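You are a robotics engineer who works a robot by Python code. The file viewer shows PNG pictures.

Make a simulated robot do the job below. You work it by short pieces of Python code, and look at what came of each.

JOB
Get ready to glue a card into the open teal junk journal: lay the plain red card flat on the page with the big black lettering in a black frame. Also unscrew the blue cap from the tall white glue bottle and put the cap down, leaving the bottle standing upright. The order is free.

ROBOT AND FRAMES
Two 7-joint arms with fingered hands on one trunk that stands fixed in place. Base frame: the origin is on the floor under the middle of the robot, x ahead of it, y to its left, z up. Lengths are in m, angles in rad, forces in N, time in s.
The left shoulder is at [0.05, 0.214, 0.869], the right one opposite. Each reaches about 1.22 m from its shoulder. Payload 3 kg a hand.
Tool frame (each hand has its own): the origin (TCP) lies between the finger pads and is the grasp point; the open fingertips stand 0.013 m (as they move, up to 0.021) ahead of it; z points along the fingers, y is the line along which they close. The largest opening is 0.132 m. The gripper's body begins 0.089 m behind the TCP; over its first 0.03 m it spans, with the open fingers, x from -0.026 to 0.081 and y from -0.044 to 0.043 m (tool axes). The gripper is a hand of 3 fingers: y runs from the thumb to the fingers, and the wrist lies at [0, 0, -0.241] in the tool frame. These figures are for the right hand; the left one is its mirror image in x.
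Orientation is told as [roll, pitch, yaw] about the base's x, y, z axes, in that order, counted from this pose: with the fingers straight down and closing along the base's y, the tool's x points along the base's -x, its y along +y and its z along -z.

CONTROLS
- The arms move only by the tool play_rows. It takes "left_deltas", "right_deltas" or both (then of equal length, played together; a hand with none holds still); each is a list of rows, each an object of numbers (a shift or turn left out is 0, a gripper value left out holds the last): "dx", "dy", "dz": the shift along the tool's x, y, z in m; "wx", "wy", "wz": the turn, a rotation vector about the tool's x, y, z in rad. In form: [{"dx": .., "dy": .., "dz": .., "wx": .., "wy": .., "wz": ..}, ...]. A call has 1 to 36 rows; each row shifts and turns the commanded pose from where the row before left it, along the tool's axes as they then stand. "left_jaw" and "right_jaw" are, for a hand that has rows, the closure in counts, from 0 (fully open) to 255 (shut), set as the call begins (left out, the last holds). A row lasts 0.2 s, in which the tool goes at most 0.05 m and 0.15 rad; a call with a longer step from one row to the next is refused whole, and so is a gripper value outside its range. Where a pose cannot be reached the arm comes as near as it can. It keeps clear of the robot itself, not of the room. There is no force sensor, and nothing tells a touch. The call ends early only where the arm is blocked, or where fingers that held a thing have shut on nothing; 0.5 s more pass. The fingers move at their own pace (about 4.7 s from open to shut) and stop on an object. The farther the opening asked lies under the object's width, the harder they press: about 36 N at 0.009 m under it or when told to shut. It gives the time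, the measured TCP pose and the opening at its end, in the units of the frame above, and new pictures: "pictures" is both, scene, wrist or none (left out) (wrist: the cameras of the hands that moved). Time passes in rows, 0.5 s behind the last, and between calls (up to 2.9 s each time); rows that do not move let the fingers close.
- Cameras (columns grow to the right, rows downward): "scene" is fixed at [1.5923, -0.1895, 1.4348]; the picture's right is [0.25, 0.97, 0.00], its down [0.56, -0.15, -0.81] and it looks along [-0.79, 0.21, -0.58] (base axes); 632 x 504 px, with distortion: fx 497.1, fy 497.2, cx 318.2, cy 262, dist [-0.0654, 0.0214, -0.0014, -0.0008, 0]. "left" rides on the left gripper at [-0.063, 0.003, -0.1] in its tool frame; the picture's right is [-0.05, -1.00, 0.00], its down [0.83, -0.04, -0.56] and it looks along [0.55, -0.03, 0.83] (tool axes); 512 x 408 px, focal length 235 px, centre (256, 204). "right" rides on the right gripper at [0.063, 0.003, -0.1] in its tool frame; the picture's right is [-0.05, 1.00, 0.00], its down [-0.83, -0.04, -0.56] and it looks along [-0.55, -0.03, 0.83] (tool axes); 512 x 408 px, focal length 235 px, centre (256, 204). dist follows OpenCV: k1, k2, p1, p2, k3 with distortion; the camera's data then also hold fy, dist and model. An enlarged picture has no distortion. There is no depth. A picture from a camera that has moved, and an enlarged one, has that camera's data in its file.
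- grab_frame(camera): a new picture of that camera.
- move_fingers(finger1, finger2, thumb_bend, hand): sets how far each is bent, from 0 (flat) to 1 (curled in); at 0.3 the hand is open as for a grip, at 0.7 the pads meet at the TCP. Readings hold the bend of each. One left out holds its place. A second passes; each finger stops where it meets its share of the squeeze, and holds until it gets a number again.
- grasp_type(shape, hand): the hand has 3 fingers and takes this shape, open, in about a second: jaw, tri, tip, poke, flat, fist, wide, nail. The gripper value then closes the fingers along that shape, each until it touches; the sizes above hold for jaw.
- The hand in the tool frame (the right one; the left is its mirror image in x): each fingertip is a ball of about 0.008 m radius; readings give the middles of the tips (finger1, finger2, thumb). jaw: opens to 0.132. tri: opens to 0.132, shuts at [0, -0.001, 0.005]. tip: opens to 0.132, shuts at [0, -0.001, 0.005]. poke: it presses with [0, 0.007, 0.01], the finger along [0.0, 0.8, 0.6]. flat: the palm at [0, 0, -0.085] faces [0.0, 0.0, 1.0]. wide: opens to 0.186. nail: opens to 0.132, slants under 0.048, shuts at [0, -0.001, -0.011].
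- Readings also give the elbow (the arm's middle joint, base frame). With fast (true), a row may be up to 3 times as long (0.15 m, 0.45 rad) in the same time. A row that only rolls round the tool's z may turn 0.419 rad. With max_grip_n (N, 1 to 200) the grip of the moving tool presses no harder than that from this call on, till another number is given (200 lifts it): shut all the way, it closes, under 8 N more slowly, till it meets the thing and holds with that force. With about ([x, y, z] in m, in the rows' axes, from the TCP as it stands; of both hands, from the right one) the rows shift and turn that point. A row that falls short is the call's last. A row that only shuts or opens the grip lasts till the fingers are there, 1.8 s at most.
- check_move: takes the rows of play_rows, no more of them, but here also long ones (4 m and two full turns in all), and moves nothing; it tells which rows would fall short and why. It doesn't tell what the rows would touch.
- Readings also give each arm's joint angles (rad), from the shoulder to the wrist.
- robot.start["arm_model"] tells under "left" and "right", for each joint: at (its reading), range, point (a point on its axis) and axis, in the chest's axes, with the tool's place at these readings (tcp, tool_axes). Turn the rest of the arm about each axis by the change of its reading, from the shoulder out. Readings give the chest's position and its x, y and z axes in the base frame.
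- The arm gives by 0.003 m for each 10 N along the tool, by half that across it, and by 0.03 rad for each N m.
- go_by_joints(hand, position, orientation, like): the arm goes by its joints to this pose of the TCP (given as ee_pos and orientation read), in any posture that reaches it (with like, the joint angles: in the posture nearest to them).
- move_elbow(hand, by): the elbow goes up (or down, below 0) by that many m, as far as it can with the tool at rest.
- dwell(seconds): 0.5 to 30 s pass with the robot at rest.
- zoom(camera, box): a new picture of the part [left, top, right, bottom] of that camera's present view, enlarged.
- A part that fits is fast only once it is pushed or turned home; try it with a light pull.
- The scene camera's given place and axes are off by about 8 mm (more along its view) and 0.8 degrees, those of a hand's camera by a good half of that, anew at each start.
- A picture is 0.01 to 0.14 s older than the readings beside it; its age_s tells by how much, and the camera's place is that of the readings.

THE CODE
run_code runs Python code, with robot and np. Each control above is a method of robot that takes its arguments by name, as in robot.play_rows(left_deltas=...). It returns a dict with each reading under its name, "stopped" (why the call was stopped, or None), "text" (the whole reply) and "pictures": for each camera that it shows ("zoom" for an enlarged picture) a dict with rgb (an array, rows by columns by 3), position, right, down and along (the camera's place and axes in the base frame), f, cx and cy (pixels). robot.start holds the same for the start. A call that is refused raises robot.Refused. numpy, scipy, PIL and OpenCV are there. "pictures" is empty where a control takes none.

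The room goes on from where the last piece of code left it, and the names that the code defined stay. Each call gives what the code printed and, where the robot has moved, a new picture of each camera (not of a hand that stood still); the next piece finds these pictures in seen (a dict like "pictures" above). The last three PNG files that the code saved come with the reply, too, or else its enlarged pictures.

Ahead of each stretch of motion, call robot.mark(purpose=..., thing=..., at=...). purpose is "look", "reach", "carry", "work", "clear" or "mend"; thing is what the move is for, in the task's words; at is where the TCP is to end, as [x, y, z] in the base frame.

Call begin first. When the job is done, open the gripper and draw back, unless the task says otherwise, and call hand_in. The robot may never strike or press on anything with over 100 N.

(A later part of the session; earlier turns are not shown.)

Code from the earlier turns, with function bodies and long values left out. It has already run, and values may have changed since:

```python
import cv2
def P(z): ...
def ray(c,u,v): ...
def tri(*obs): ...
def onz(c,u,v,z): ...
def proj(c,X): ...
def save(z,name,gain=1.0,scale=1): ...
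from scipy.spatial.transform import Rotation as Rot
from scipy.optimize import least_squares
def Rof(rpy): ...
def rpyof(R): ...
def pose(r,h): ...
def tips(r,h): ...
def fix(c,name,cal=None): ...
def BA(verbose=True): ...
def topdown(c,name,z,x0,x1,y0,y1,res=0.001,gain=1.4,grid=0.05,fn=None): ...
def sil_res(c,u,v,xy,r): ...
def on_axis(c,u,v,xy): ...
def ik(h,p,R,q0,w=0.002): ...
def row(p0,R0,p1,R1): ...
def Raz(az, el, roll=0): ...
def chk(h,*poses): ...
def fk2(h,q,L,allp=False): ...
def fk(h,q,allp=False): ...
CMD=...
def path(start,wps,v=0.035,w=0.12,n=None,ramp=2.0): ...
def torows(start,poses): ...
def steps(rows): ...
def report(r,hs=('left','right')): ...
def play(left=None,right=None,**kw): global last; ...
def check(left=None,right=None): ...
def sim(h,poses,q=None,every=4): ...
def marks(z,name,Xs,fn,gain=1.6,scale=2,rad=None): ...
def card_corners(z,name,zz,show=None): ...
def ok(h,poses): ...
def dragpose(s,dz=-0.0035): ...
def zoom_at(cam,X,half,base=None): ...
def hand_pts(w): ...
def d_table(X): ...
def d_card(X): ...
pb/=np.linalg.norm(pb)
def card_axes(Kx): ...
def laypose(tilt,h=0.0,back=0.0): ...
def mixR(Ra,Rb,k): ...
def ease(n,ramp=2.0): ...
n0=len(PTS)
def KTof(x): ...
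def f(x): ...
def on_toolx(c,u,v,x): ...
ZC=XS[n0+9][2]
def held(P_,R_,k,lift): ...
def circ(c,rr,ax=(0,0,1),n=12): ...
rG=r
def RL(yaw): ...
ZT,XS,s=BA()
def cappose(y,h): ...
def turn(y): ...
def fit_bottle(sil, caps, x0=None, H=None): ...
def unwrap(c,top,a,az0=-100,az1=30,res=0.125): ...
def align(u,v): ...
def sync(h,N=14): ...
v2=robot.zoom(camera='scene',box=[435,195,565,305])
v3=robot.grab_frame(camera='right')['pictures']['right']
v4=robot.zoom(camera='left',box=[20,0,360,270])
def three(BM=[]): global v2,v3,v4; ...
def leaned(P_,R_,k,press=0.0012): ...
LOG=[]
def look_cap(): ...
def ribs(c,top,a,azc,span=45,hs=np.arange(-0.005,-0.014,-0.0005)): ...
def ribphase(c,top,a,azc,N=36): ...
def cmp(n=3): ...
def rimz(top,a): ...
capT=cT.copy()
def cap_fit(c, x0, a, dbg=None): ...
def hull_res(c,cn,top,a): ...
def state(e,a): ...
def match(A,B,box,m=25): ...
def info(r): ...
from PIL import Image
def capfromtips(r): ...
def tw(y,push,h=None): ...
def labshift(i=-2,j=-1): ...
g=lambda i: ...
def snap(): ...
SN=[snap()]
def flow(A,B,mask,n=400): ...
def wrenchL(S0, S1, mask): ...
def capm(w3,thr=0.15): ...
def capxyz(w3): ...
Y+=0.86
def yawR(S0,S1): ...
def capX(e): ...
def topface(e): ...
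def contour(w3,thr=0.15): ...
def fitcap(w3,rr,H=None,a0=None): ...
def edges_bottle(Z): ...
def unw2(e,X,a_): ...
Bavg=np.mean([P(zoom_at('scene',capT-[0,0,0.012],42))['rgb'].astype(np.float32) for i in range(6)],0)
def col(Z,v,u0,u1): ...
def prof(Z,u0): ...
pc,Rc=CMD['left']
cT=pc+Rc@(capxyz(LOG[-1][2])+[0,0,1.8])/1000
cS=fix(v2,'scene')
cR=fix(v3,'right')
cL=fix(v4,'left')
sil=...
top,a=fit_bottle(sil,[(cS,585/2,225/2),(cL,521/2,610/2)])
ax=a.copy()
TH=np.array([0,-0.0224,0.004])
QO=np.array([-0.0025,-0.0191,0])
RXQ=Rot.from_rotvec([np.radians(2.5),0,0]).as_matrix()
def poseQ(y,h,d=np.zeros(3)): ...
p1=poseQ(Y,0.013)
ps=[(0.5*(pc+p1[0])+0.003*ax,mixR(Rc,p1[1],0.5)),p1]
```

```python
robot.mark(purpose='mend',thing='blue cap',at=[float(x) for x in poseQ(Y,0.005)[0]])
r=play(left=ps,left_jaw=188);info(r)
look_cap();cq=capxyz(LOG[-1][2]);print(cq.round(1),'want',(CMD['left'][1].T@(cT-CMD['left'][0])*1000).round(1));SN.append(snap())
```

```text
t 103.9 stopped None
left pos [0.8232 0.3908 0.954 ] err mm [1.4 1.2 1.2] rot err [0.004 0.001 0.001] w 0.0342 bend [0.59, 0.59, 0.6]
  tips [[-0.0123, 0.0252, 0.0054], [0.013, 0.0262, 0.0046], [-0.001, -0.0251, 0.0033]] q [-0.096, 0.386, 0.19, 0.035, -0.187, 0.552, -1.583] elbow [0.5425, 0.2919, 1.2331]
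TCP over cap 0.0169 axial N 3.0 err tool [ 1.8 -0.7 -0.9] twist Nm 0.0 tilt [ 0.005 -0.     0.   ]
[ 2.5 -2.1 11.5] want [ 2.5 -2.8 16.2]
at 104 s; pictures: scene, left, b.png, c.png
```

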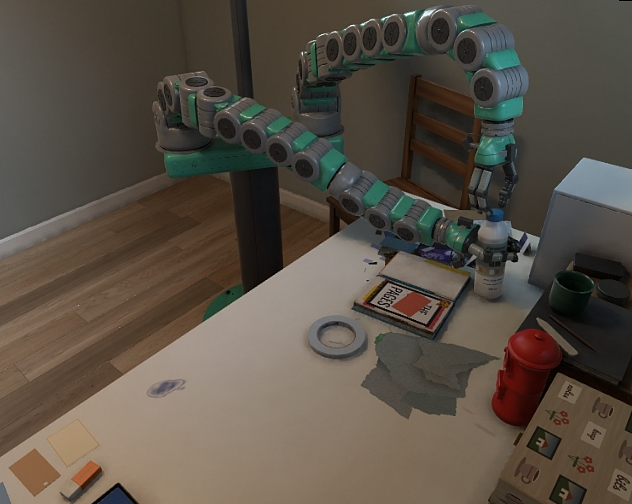

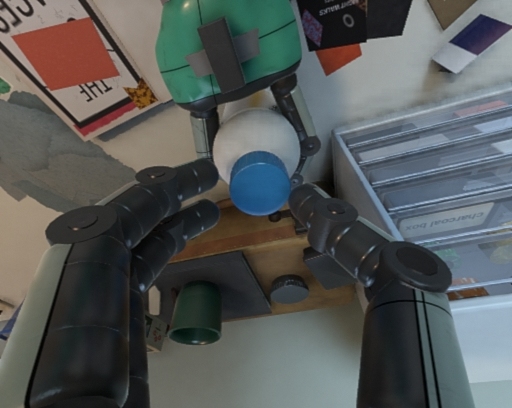

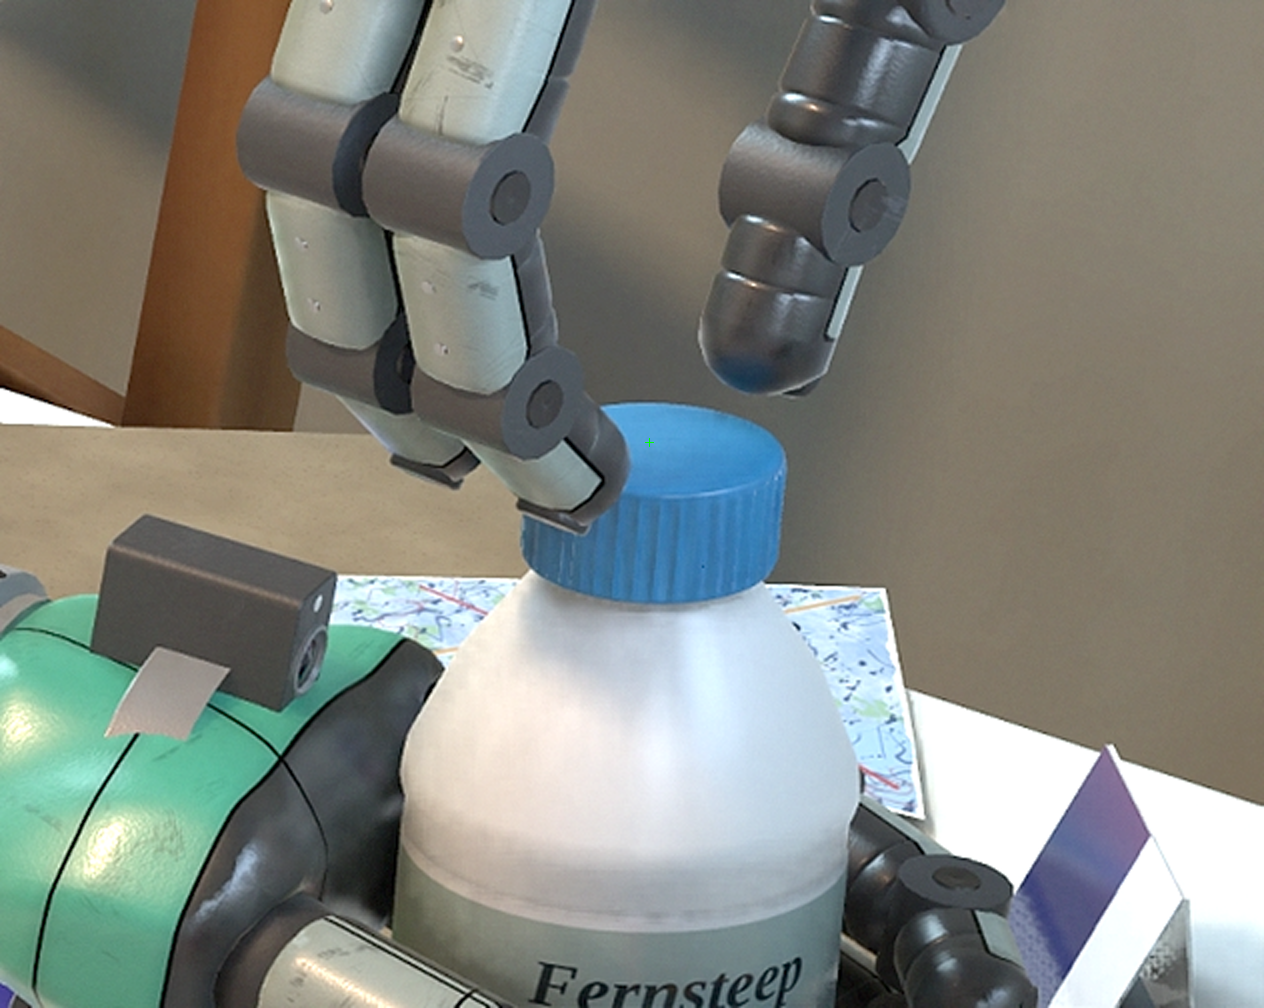

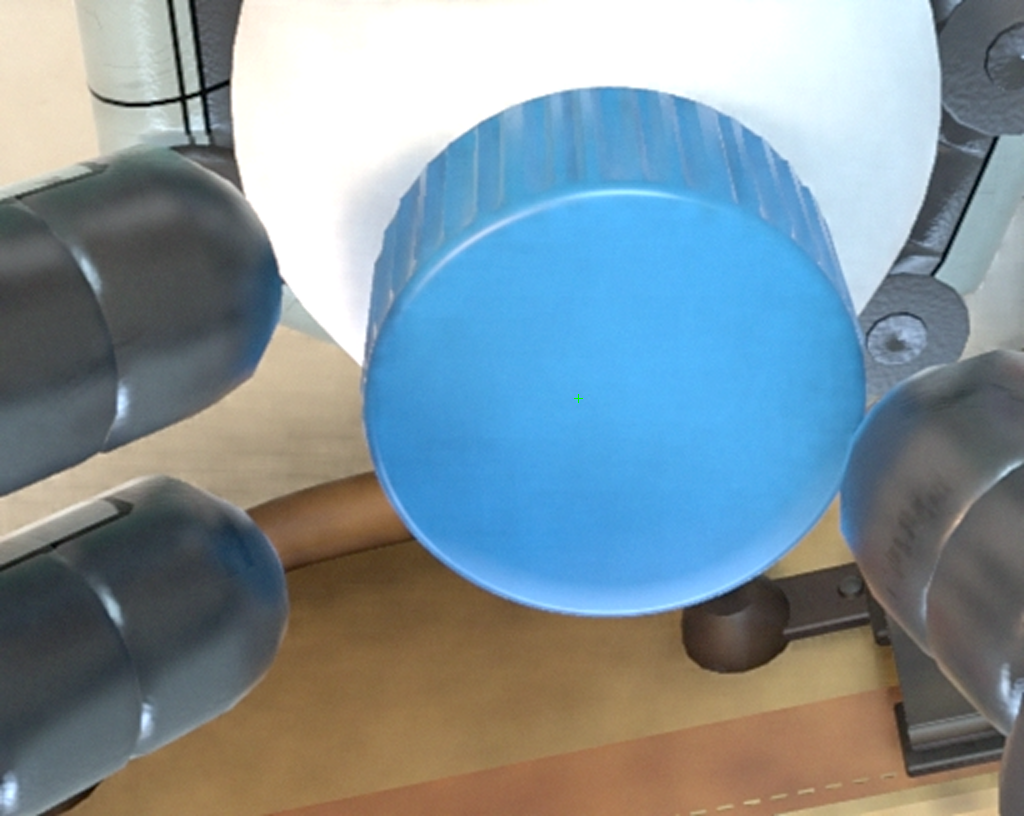

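```python
cT=cT+RL(Y)@np.array([0,0.0005,0])
robot.mark(purpose='work',thing='blue cap',at=[float(x) for x in poseQ(Y,0.005)[0]])
HQ=-0.007
r=play(left=[poseQ(Y,h) for h in (0.0115,0.008,0.003,-0.002,-0.0055,HQ)],left_jaw=203);report(r,['right']);info(r)
look_cap();print(capxyz(LOG[-1][2]).round(1));SN.append(snap())
```

```text
t 105.6 stopped None
left pos [0.825  0.3902 0.9489] err mm [-0.   0.4 15.8] rot err [ 0.022 -0.006  0.004] w 0.0279 bend [0.62, 0.62, 0.62]
  tips [[-0.0115, 0.0217, 0.0055], [0.0119, 0.0223, 0.0055], [-0.0001, -0.0197, 0.0029]] q [-0.096, 0.384, 0.187, 0.044, -0.202, 0.539, -1.569] elbow [0.5429, 0.2897, 1.2381]
t 105.6 stopped None
right pos [0.8769 0.4295 0.8577] err mm [ 1.2 -0.3  0.7] rot err [-0.009  0.008 -0.002] w 0.0141 bend [0.74, 0.74, 0.66]
  tips [[0.0118, 0.002, 0.0006], [-0.0117, 0.0014, -0.0014], [-0.0002, -0.0089, -0.0008]] q [-0.29, 0.578, -0.258, 0.079, 0.319, -0.169, -1.979] elbow [0.4912, 0.094, 0.9469]
TCP over cap 0.0116 axial N 52.0 err tool [  2.8  -1.2 -15.5] twist Nm -0.03 tilt [ 0.02   0.012 -0.001]
[ 2.6 -3.1  7.9]
at 106 s; pictures: scene, left, b.png, c.png
```

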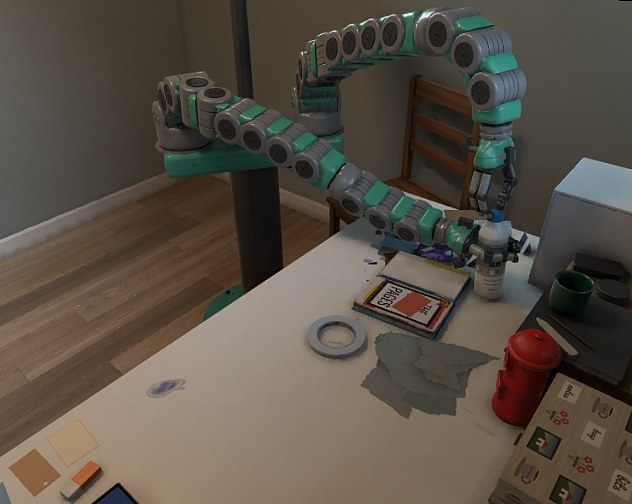

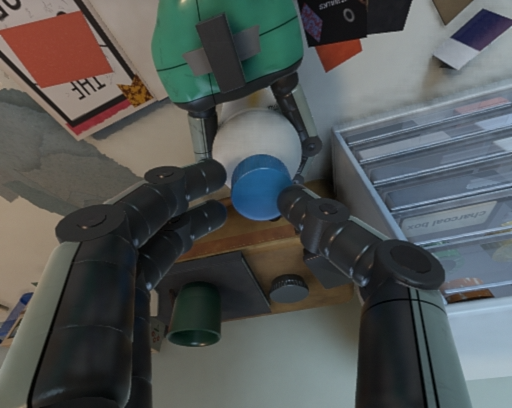

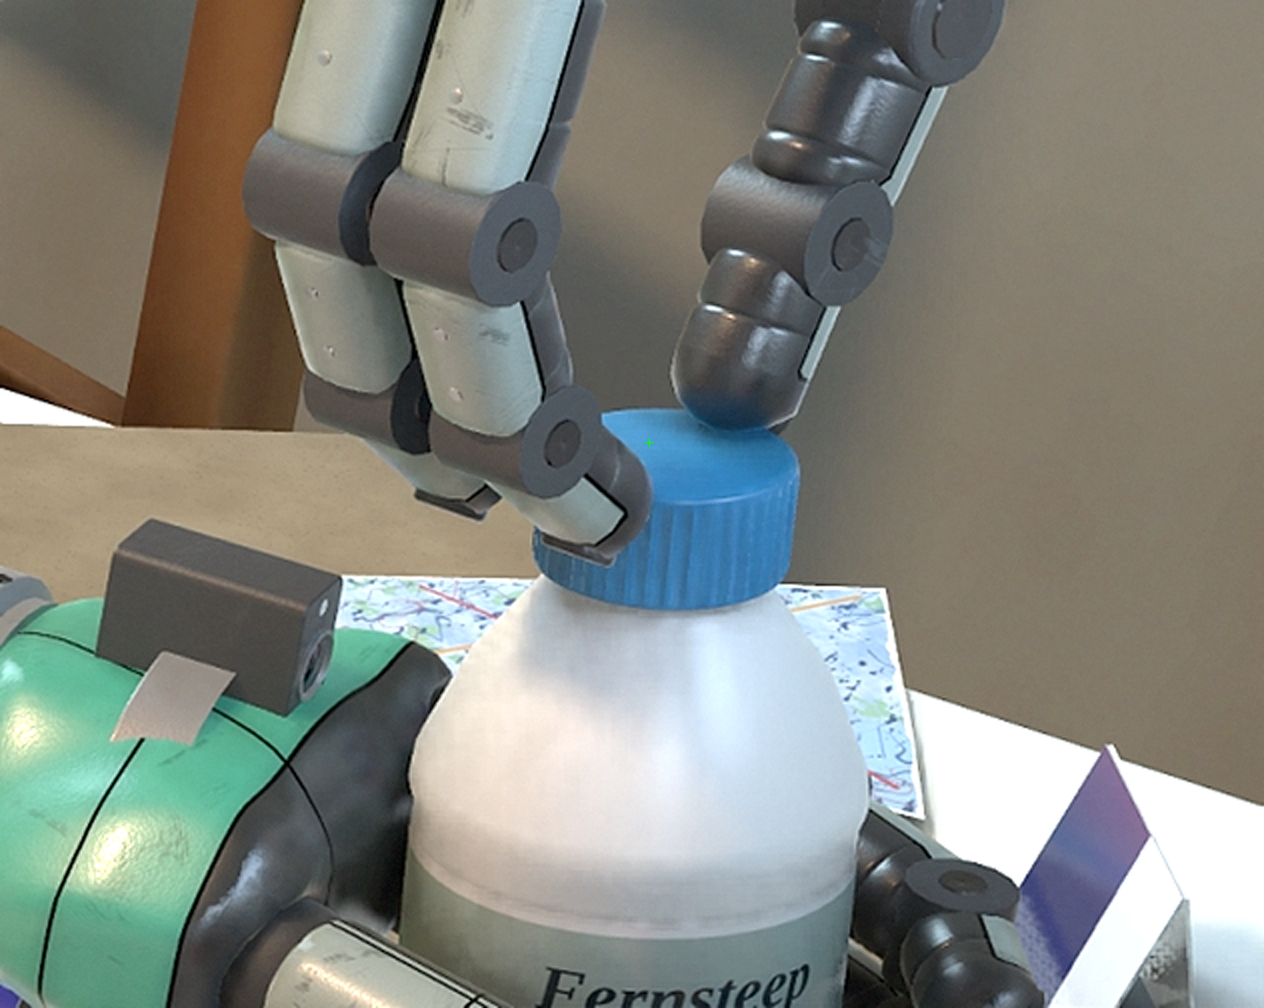

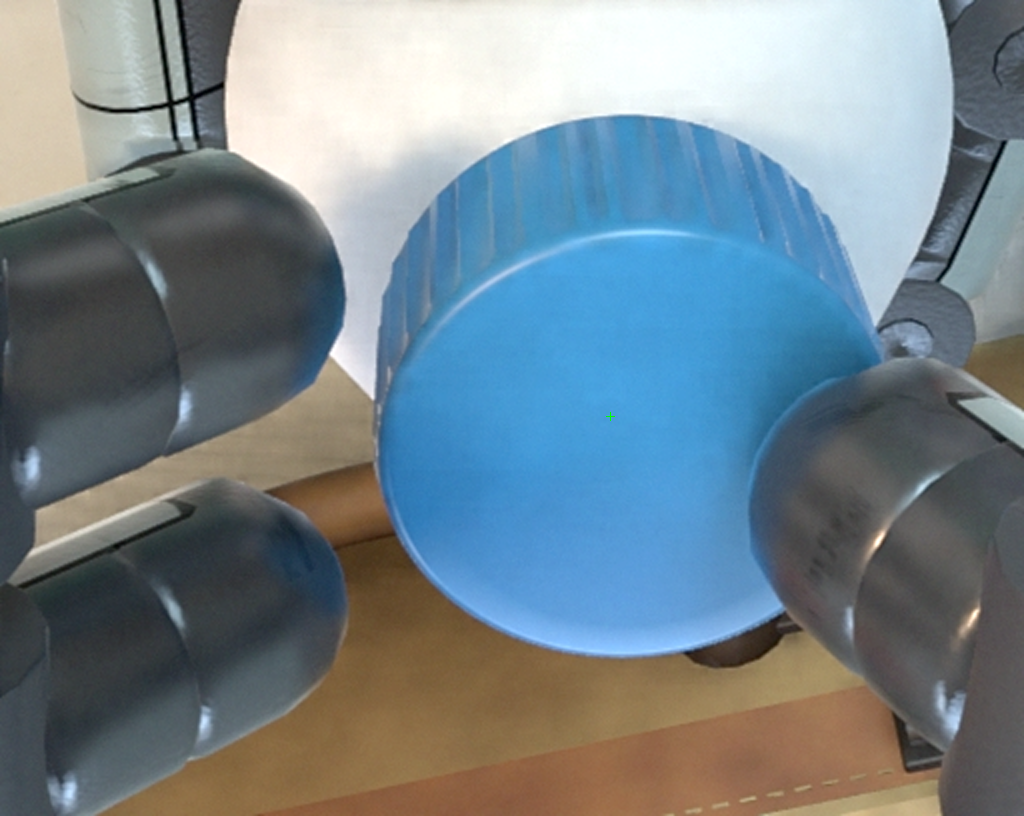

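```python
t=np.array(rG['right_fingertips']);print(t,rG['right_gripper_width'])
s=least_squares(lambda x:np.linalg.norm(t[:,1:]-x[:2],axis=1)-x[2],[0,0.005,0.04]);print('dy',t[:2,1].mean()-t[2,1])
c=P(LOG[-1][1]);print(c['f'],c['cx'],c['cy'],c['along'],c['rgb'].shape)
cS=fix(LOG[-2][1],'scene')
def width_at(c,u0,u1,v,X):
    o,d0=ray(c,u0,v);o,d1=ray(c,u1,v);return 2*np.linalg.norm(X-o)*np.sin(np.arccos(d0@d1)/2)
print('cap',width_at(cS,521/2,782/2,530/2,cT),'body',width_at(cS,394/2,846/2,880/2,cT-0.06*ax))
import glob,os
fs=sorted(glob.glob('*.png'),key=os.path.getmtime);print(len(fs),fs[:5])
w=zoom_at('scene',cT+[0,0,0.003],22);save(P(w),'a.png',2.0,2)
```

```text
[[ 0.0125  0.0361  0.0051]
 [-0.0114  0.0358  0.005 ]
 [-0.0002 -0.0347  0.0049]] 0.0542
dy 0.07064999999999999
3637.0 -976.9 596.0 [-0.7873  0.207  -0.5808] (504, 632, 3)
cap 0.03478944946449058 body 0.06182428924621718
3 ['a.png', 'b.png', 'c.png']
at 106 s; pictures: a.png
```

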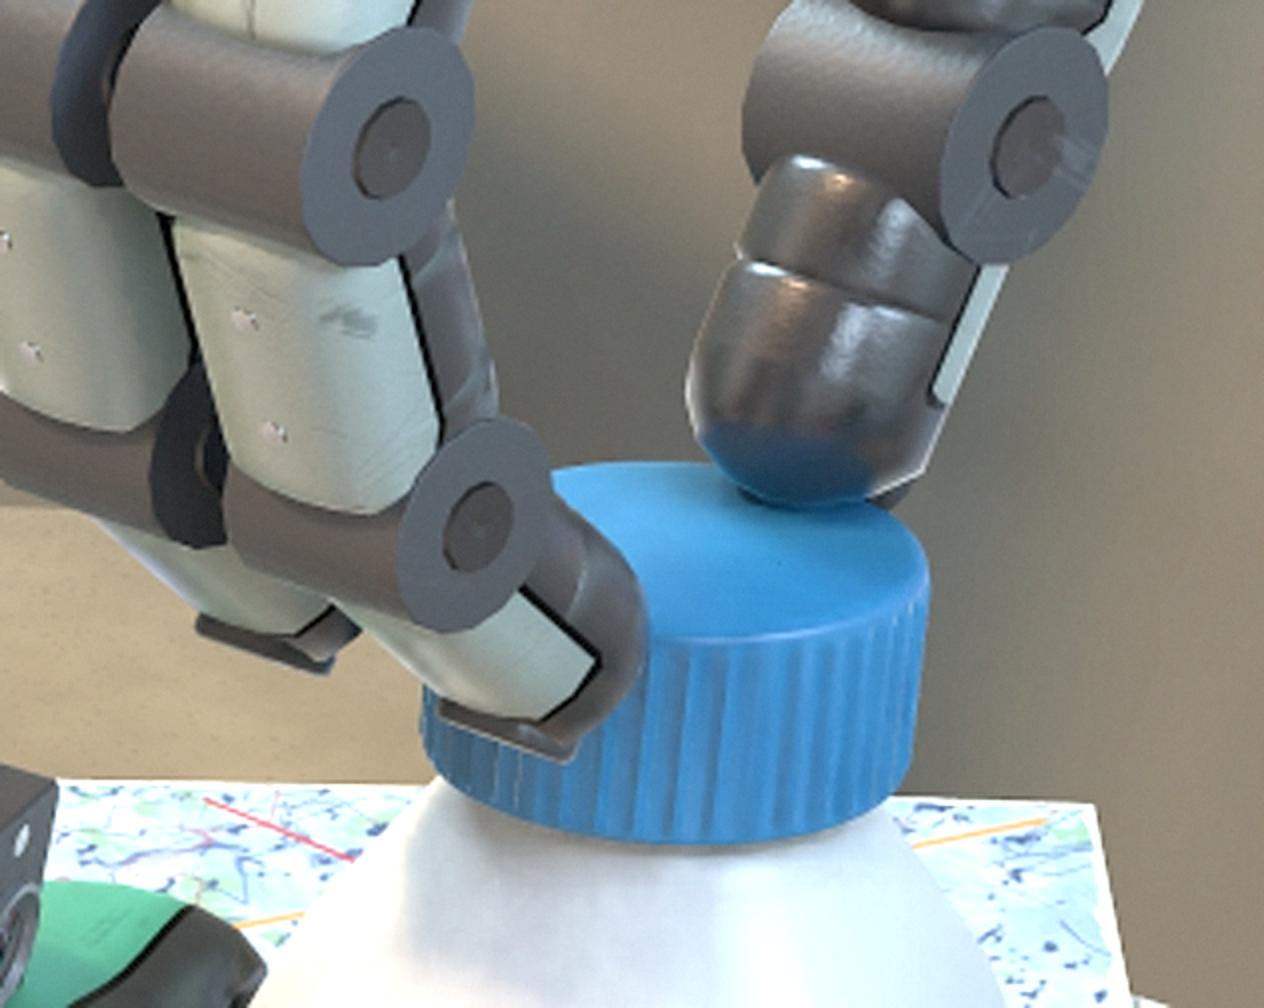

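```python
def wrench2(S0,S1,mask):
    # S0 loaded, S1 free; commanded poses may differ
    c=fix(S1['L'],'left');p0,R0=pose(S1['r'],'left');p1,R1=pose(S0['r'],'left');c0=fix(S0['L'],'left')
    G=np.array([[20,20],[490,20],[20,200],[490,200]],np.float32);Hh=cv2.getPerspectiveTransform(G-.5,(proj(c0,np.array([onz(c,u,v,0.75) for u,v in G])).T-.5).astype(np.float32))
    Wp=cv2.warpPerspective(S0['L']['rgb'],Hh,(512,408),flags=cv2.WARP_INVERSE_MAP|cv2.INTER_CUBIC)
    ok=cv2.erode(cv2.warpPerspective(np.ones((408,512),np.uint8),Hh,(512,408),flags=cv2.WARP_INVERSE_MAP),np.ones((17,17),np.uint8))
    p,q=flow(S1['L']['rgb'],Wp,mask*ok);q=cv2.perspectiveTransform((q-.5)[None],Hh)[0]+.5
    X=np.array([onz(c,u,v,0.76 if u<200 else 0.741) for u,v in p])
    def f(x):
        Q=Rot.from_rotvec(R0@x[3:]).as_matrix();t=R0@x[:3]
        return np.r_[(proj(c,(X-p0-t)@Q+p0).T-q).ravel(),(p0+t-p1)/0.0012*0.15,Rot.from_matrix(Q@R0@R1.T).as_rotvec()/0.004*0.15]
    s=least_squares(f,np.r_[R0.T@(p1-p0),Rot.from_matrix(R0.T@R1).as_rotvec()],loss='soft_l1',f_scale=0.15,x_scale=0.001);J=s.jac;sd=np.sqrt(np.diag(np.linalg.inv(J.T@J)))*0.15
    (pa,Ra),(pb_,Rb_)=S1['cmd']['left'],S0['cmd']['left'];pn=pa+Ra@s.x[:3];Rn=Ra@Rot.from_rotvec(s.x[3:]).as_matrix()
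    e=np.r_[Rb_.T@(pn-pb_),Rot.from_matrix(Rb_.T@Rn).as_rotvec()]
    K=np.array([1/0.00015,1/0.00015,1/0.0003,1/0.03,1/0.03,1/0.03])
    print(len(p),'moved mm',(s.x[:3]*1000).round(1),'load on hand',(e*K).round(2),'sd',(sd*K).round(2),'res',np.median(np.abs(s.fun)).round(2))
mk=np.zeros((408,512),np.uint8);mk[3:150,3:140]=1;mk[3:80,310:430]=1
wrench2(SN[-1],SN[-2],mk);wrench2(SN[-2],SN[-3],mk);wrench2(SN[-4],SN[-3],mk)
```

```text
35 moved mm [1.2 1.1 5.1] load on hand [  8.25  -1.81 -49.65   0.56   0.43  -0.01] sd [3.06 2.06 0.52 0.04 0.08 0.01] res 0.04
59 moved mm [  0.3   4.  -12.5] load on hand [ 6.31 -2.53  3.59  0.1   0.09 -0.11] sd [1.9  1.32 0.42 0.03 0.05 0.01] res 0.05
58 moved mm [-1.8 -0.4  1. ] load on hand [-11.93  -2.83   3.47  -0.1   -0.15   0.15] sd [1.58 1.11 0.37 0.02 0.04 0.01] res 0.05
at 106 s; pictures: none, as the robot has not moved
```

```python
def poseQ(y,h,tl=9.0,ry=-0.0207,d=np.zeros(3)):
    R=RL(y)@Rot.from_rotvec([np.radians(tl),0,0]).as_matrix();return (cT+h*ax+RL(y)@np.array([QO[0],ry,0])-R@TH+d,R)
HQ=-0.0055
ps=[poseQ(Y,0.001,2.5,-0.0191),poseQ(Y,0.009,4,-0.0191),poseQ(Y,0.0115,8),poseQ(Y,0.009),poseQ(Y,0.003,9,-0.021),poseQ(Y,-0.0025,9,-0.0215),poseQ(Y,HQ,9,-0.022)]
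check(left=ps+[poseQ(Y+0.5,HQ)])
r=play(left=ps);report(r,['right']);info(r)
look_cap();print(capxyz(LOG[-1][2]).round(1));SN.append(snap());wrench2(SN[-1],SN[-3],mk)
```

```text
[(8, np.float64(0.008), np.float64(0.5))]
every row is in reach
left fingertips at the last pose, as now bent (base frame): [[0.834, 0.367, 0.924], [0.85, 0.384, 0.927], [0.812, 0.405, 0.931]]
t 107.5 stopped None
left pos [0.8247 0.3923 0.9326] err mm [ 0.3 -0.1  0.6] rot err [ 0.001 -0.002  0.004] w 0.0286 bend [0.62, 0.61, 0.61]
  tips [[-0.0115, 0.0217, 0.0055], [0.0119, 0.0223, 0.0055], [0.0003, -0.0239, 0.0047]] q [-0.093, 0.391, 0.162, 0.047, -0.276, 0.536, -1.522] elbow [0.5544, 0.2761, 1.2285]
t 107.5 stopped None
right pos [0.8767 0.4298 0.8585] err mm [ 1.  -0.   1.5] rot err [-0.006  0.009  0.004] w 0.0141 bend [0.74, 0.74, 0.66]
  tips [[0.0118, 0.002, 0.0006], [-0.0117, 0.0014, -0.0014], [-0.0002, -0.0089, -0.0008]] q [-0.279, 0.576, -0.264, 0.082, 0.314, -0.173, -1.972] elbow [0.4892, 0.0919, 0.9455]
TCP over cap -0.0045 axial N 2.0 err tool [ 0.3  0.1 -0.6] twist Nm -0.13 tilt [ 0.001  0.001 -0.004]
[ 2.7  0.9 -5.8]
20 moved mm [-1.  -1.9 20.3] load on hand [-6.84 -4.57 -2.48 -0.1   0.06 -0.08] sd [3.74 2.61 0.57 0.06 0.1  0.01] res 0.03
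at 107 s; pictures: scene, left, b.png, c.png
```

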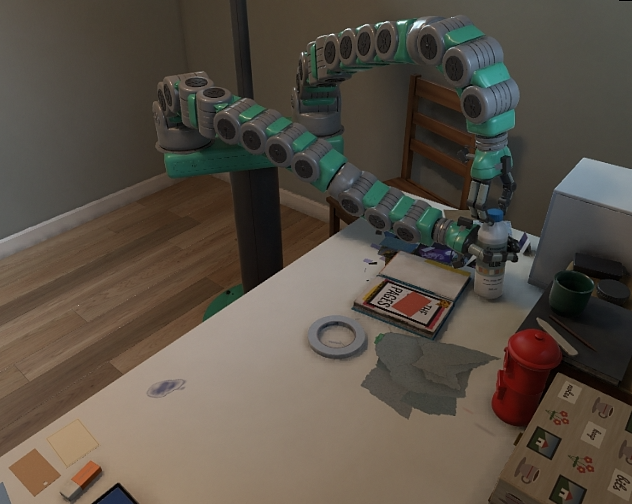

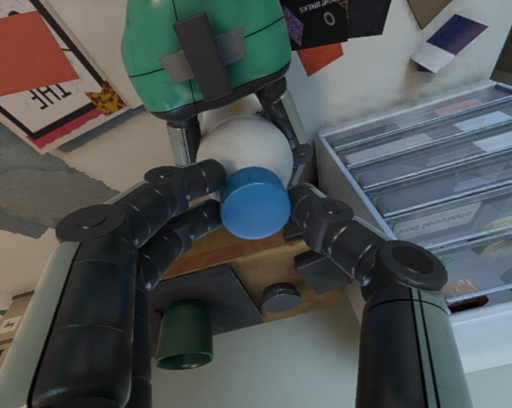

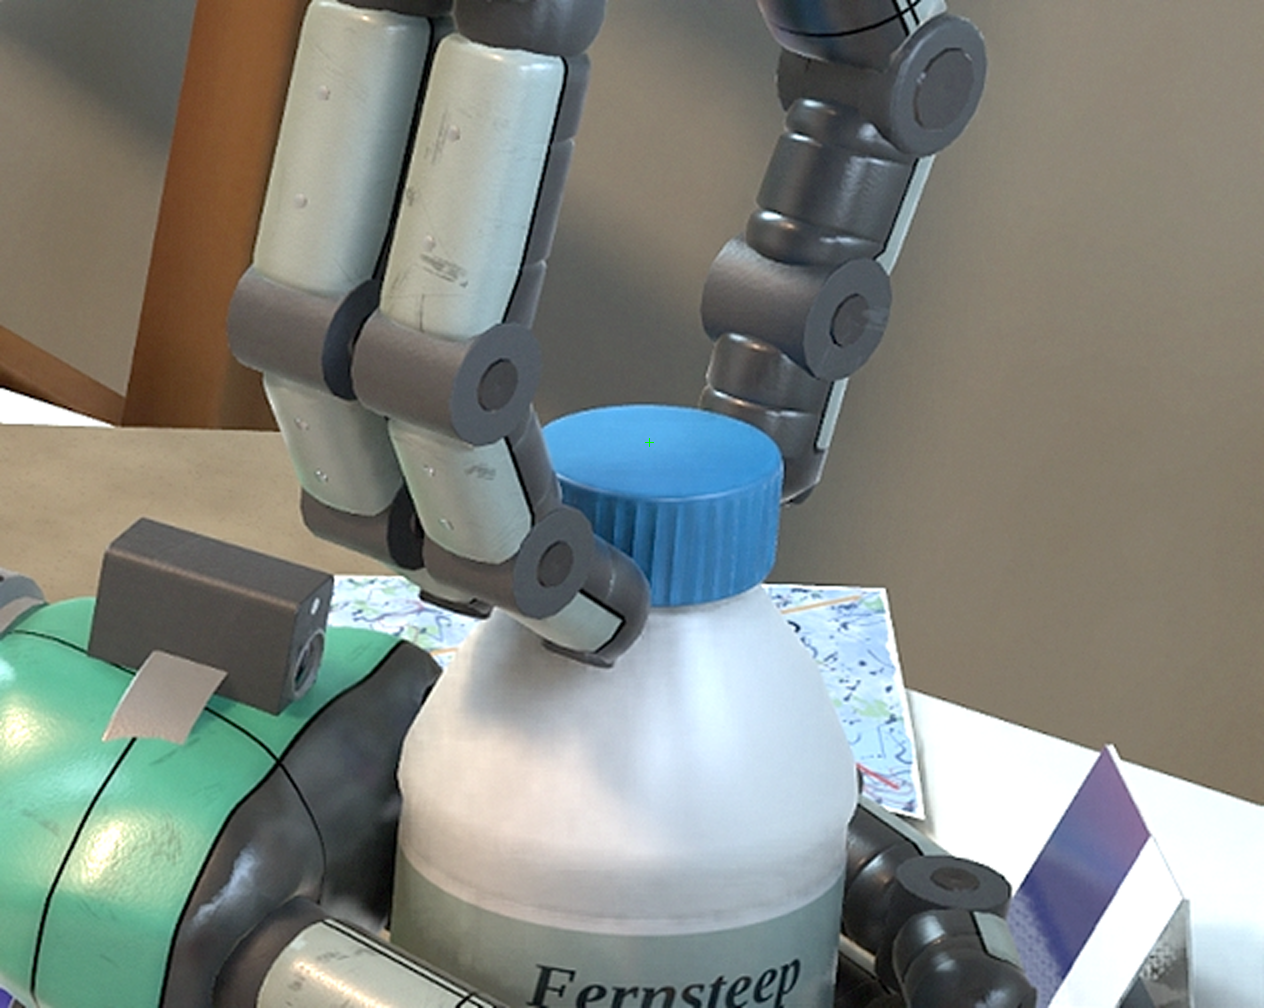

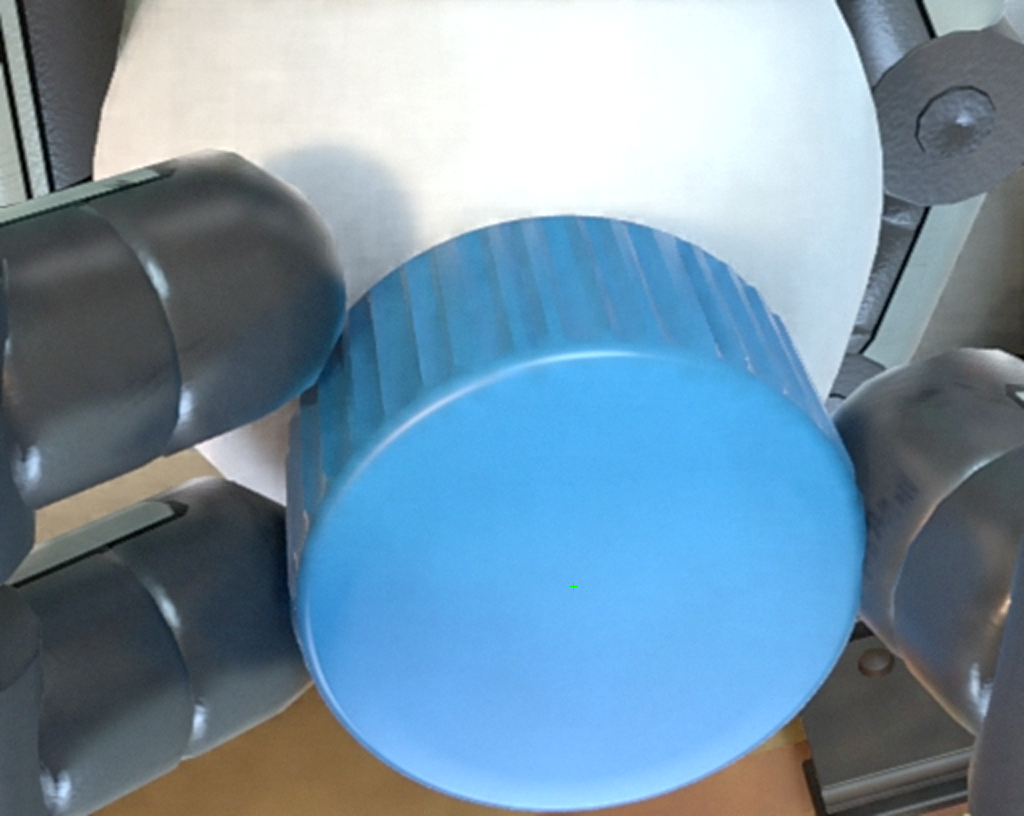

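```python
TL=5.0;RY=-0.0235
robot.mark(purpose='mend',thing='blue cap',at=[float(x) for x in poseQ(Y,0.0066,TL,RY)[0]])
r=play(left=[poseQ(Y,-0.001,7.5,-0.0225),poseQ(Y,0.005,5.5,RY),poseQ(Y,0.0066,TL,RY)]);info(r)
look_cap();print(capxyz(LOG[-1][2]).round(1));SN.append(snap());S_free=SN[-1]
r=play(left=[CMD['left']],left_jaw=255,max_grip_n=8);info(r)
look_cap();print(capxyz(LOG[-1][2]).round(1),capfromtips(r));SN.append(snap());wrench2(SN[-1],S_free,mk)
save({'rgb':np.hstack([P(e[2])['rgb'] for e in LOG[-3:]])},'a.png',1.8,1.0)
```

```text
t 108.6 stopped None
left pos [0.8225 0.3933 0.9454] err mm [ 0.6 -0.2 -0.1] rot err [-0.002  0.001  0.005] w 0.027 bend [0.62, 0.61, 0.62]
  tips [[-0.0115, 0.0217, 0.0055], [0.0121, 0.0228, 0.0059], [0.001, -0.0221, 0.004]] q [-0.084, 0.386, 0.176, 0.044, -0.216, 0.545, -1.56] elbow [0.5446, 0.2924, 1.2361]
TCP over cap 0.0085 axial N -1.0 err tool [0.5 0.4 0.1] twist Nm -0.16 tilt [-0.001 -0.002 -0.005]
[2.5 2.2 5. ]
t 109.7 stopped None
left pos [0.8225 0.3931 0.9458] err mm [ 0.6 -0.4  0.3] rot err [-0.002  0.001  0.005] w 0.0264 bend [0.63, 0.62, 0.62]
  tips [[-0.0123, 0.0191, 0.005], [0.0121, 0.0222, 0.005], [0.001, -0.0221, 0.004]] q [-0.084, 0.386, 0.176, 0.044, -0.218, 0.545, -1.56] elbow [0.5446, 0.2924, 1.2361]
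TCP over cap 0.0089 axial N 1.0 err tool [ 0.5  0.5 -0.3] twist Nm -0.16 tilt [-0.001 -0.002 -0.005]
[2.7 1.5 5.5] [ 2.4  1.4 23. ]
66 moved mm [ 0.2 -0.1 -0.2] load on hand [ 1.34 -0.46 -0.67 -0.02 -0.02  0.01] sd [1.49 0.93 0.29 0.02 0.04 0.01] res 0.03
at 110 s; pictures: scene, left, b.png, c.png, a.png
```

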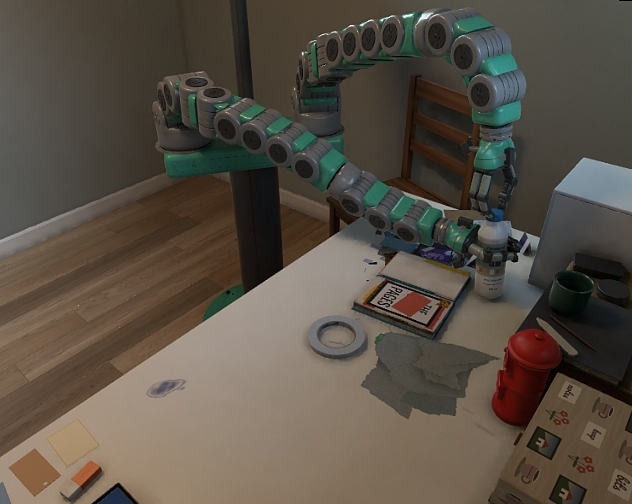

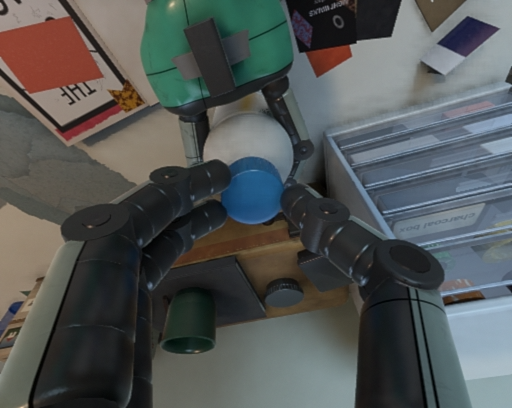

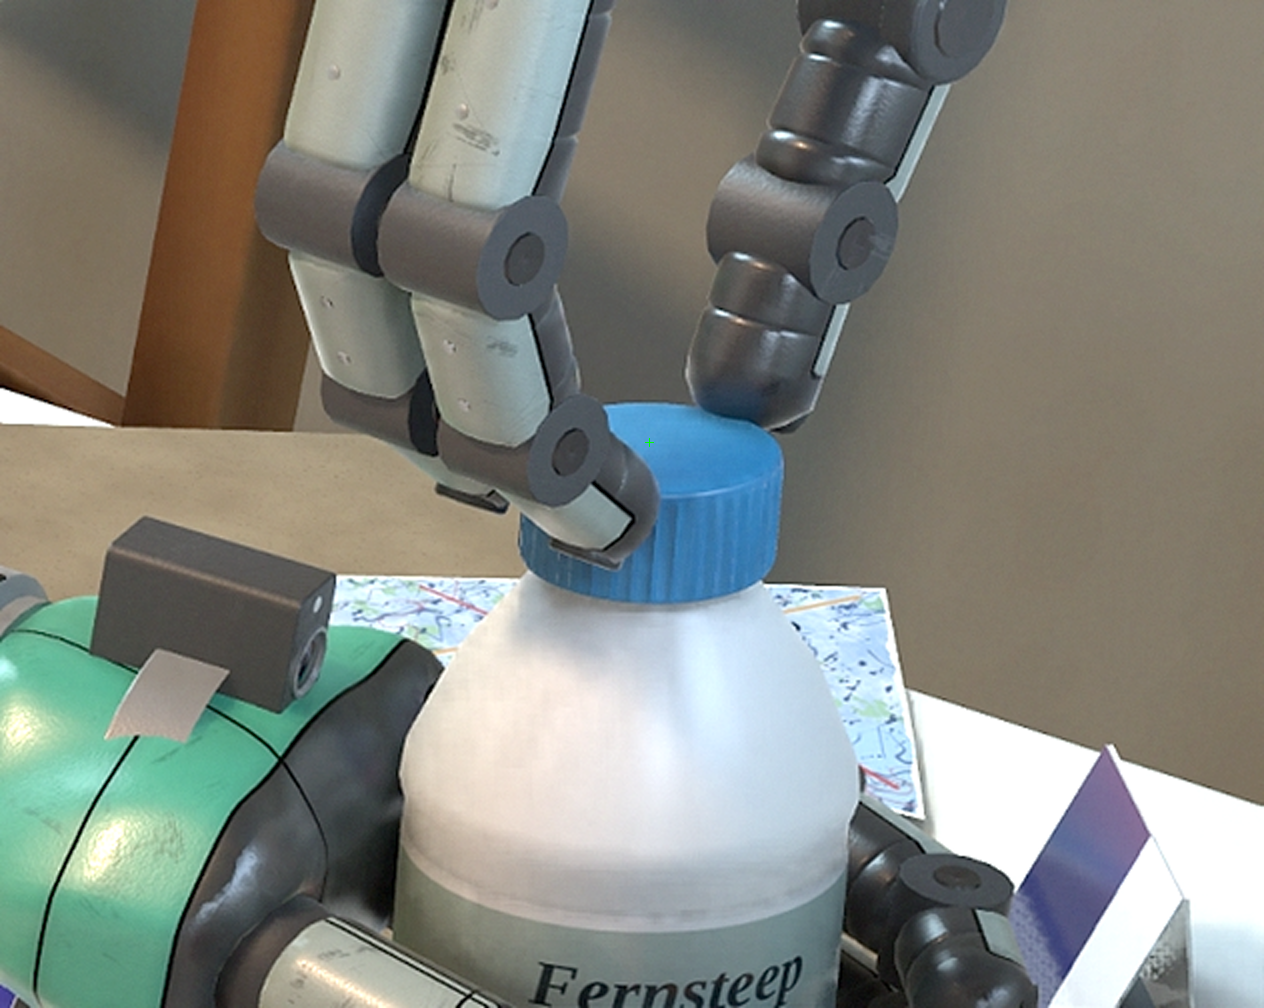

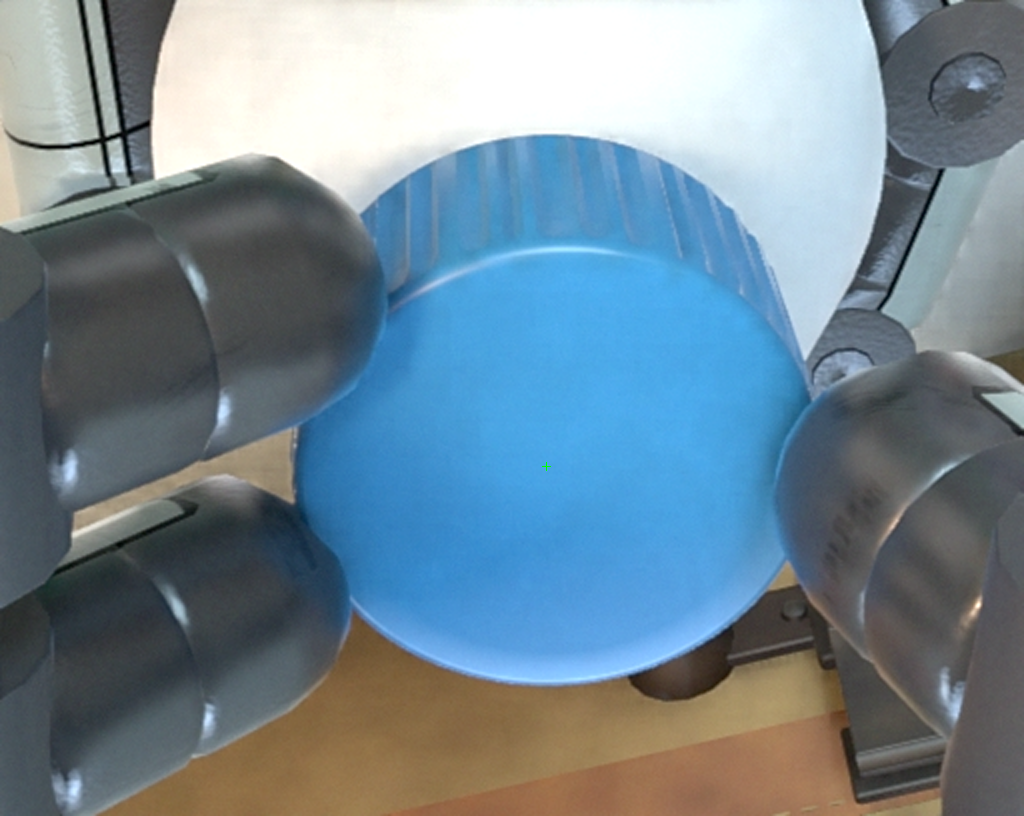

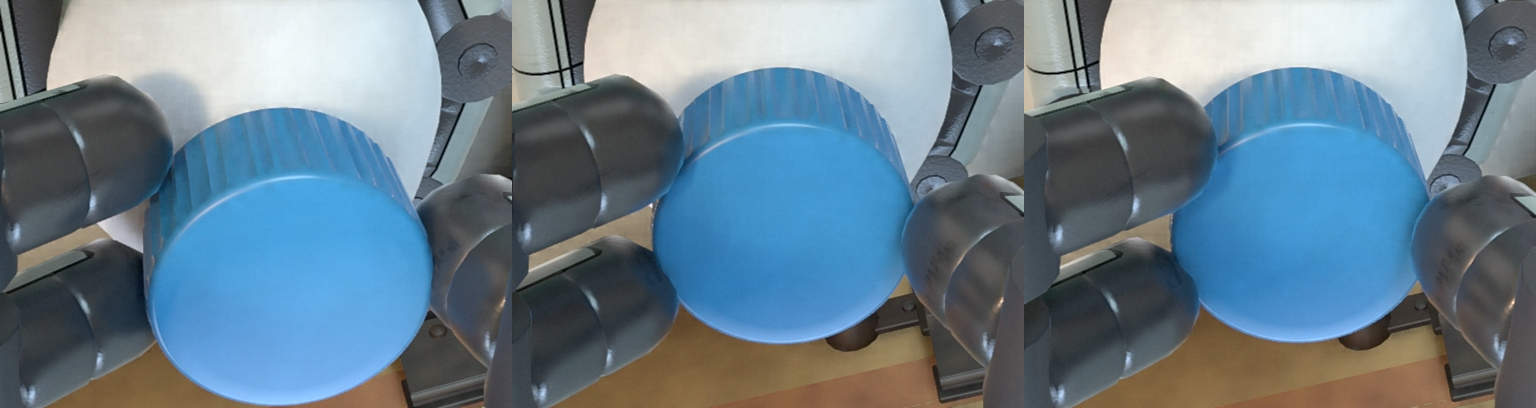

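```python
robot.mark(purpose='work',thing='blue cap',at=[float(x) for x in poseQ(Y,0.005,TL,RY)[0]])
r=play(left=[poseQ(Y,0.003,TL,RY),poseQ(Y,-0.001,TL,RY)],left_jaw=255,max_grip_n=20);info(r)
look_cap();cq=capxyz(LOG[-1][2]);print(cq.round(1),capfromtips(r));SN.append(snap());wrench2(SN[-1],S_free,mk)
if cq[2]>2:
    HQ=-0.0075
    r=play(left=[poseQ(Y,-0.004,TL,RY),poseQ(Y,HQ,TL,RY)],left_jaw=255,max_grip_n=150);info(r)
    look_cap();print(capxyz(LOG[-1][2]).round(1),capfromtips(r));SN.append(snap());wrench2(SN[-1],S_free,mk)
save({'rgb':np.hstack([P(e[2])['rgb'] for e in LOG[-3:]])},'a.png',1.8,1.0)
```

```text
t 110.6 stopped None
left pos [0.8234 0.3942 0.9439] err mm [0.4 0.5 5.9] rot err [ 0.004 -0.002  0.004] w 0.0265 bend [0.64, 0.62, 0.62]
  tips [[-0.0123, 0.0191, 0.005], [0.012, 0.0217, 0.0049], [0.001, -0.0221, 0.004]] q [-0.084, 0.386, 0.175, 0.044, -0.22, 0.543, -1.557] elbow [0.546, 0.2843, 1.2316]
TCP over cap 0.0068 axial N 19.0 err tool [ 1.4 -0.8 -5.7] twist Nm -0.13 tilt [ 0.004  0.003 -0.004]
[2.8 1.5 4.4] [ 1.9  1.2 22.8]
55 moved mm [1.4 0.4 1.3] load on hand [  9.19  -1.84 -20.84   0.13   0.16  -0.01] sd [2.25 1.29 0.41 0.03 0.06 0.01] res 0.04
t 111.5 stopped None
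left pos [0.8232 0.395  0.9355] err mm [-0.8  1.1  4. ] rot err [-0.001 -0.002  0.004] w 0.0279 bend [0.64, 0.62, 0.61]
  tips [[-0.0126, 0.0183, 0.0041], [0.012, 0.0217, 0.0049], [-0.0001, -0.0227, 0.0038]] q [-0.084, 0.387, 0.176, 0.049, -0.215, 0.534, -1.557] elbow [0.5454, 0.2895, 1.2318]
TCP over cap -0.0015 axial N 13.0 err tool [ 0.1 -1.5 -3.9] twist Nm -0.13 tilt [-0.001  0.002 -0.004]
[ 3.1  1.3 -2.9] [ 2.4  0.7 23.1]
43 moved mm [1.4 1.3 9.9] load on hand [  9.28   0.2  -13.85  -0.06   0.13  -0.01] sd [2.43 1.42 0.4  0.03 0.07 0.01] res 0.03
at 111 s; pictures: scene, right, left, b.png, c.png, a.png
```

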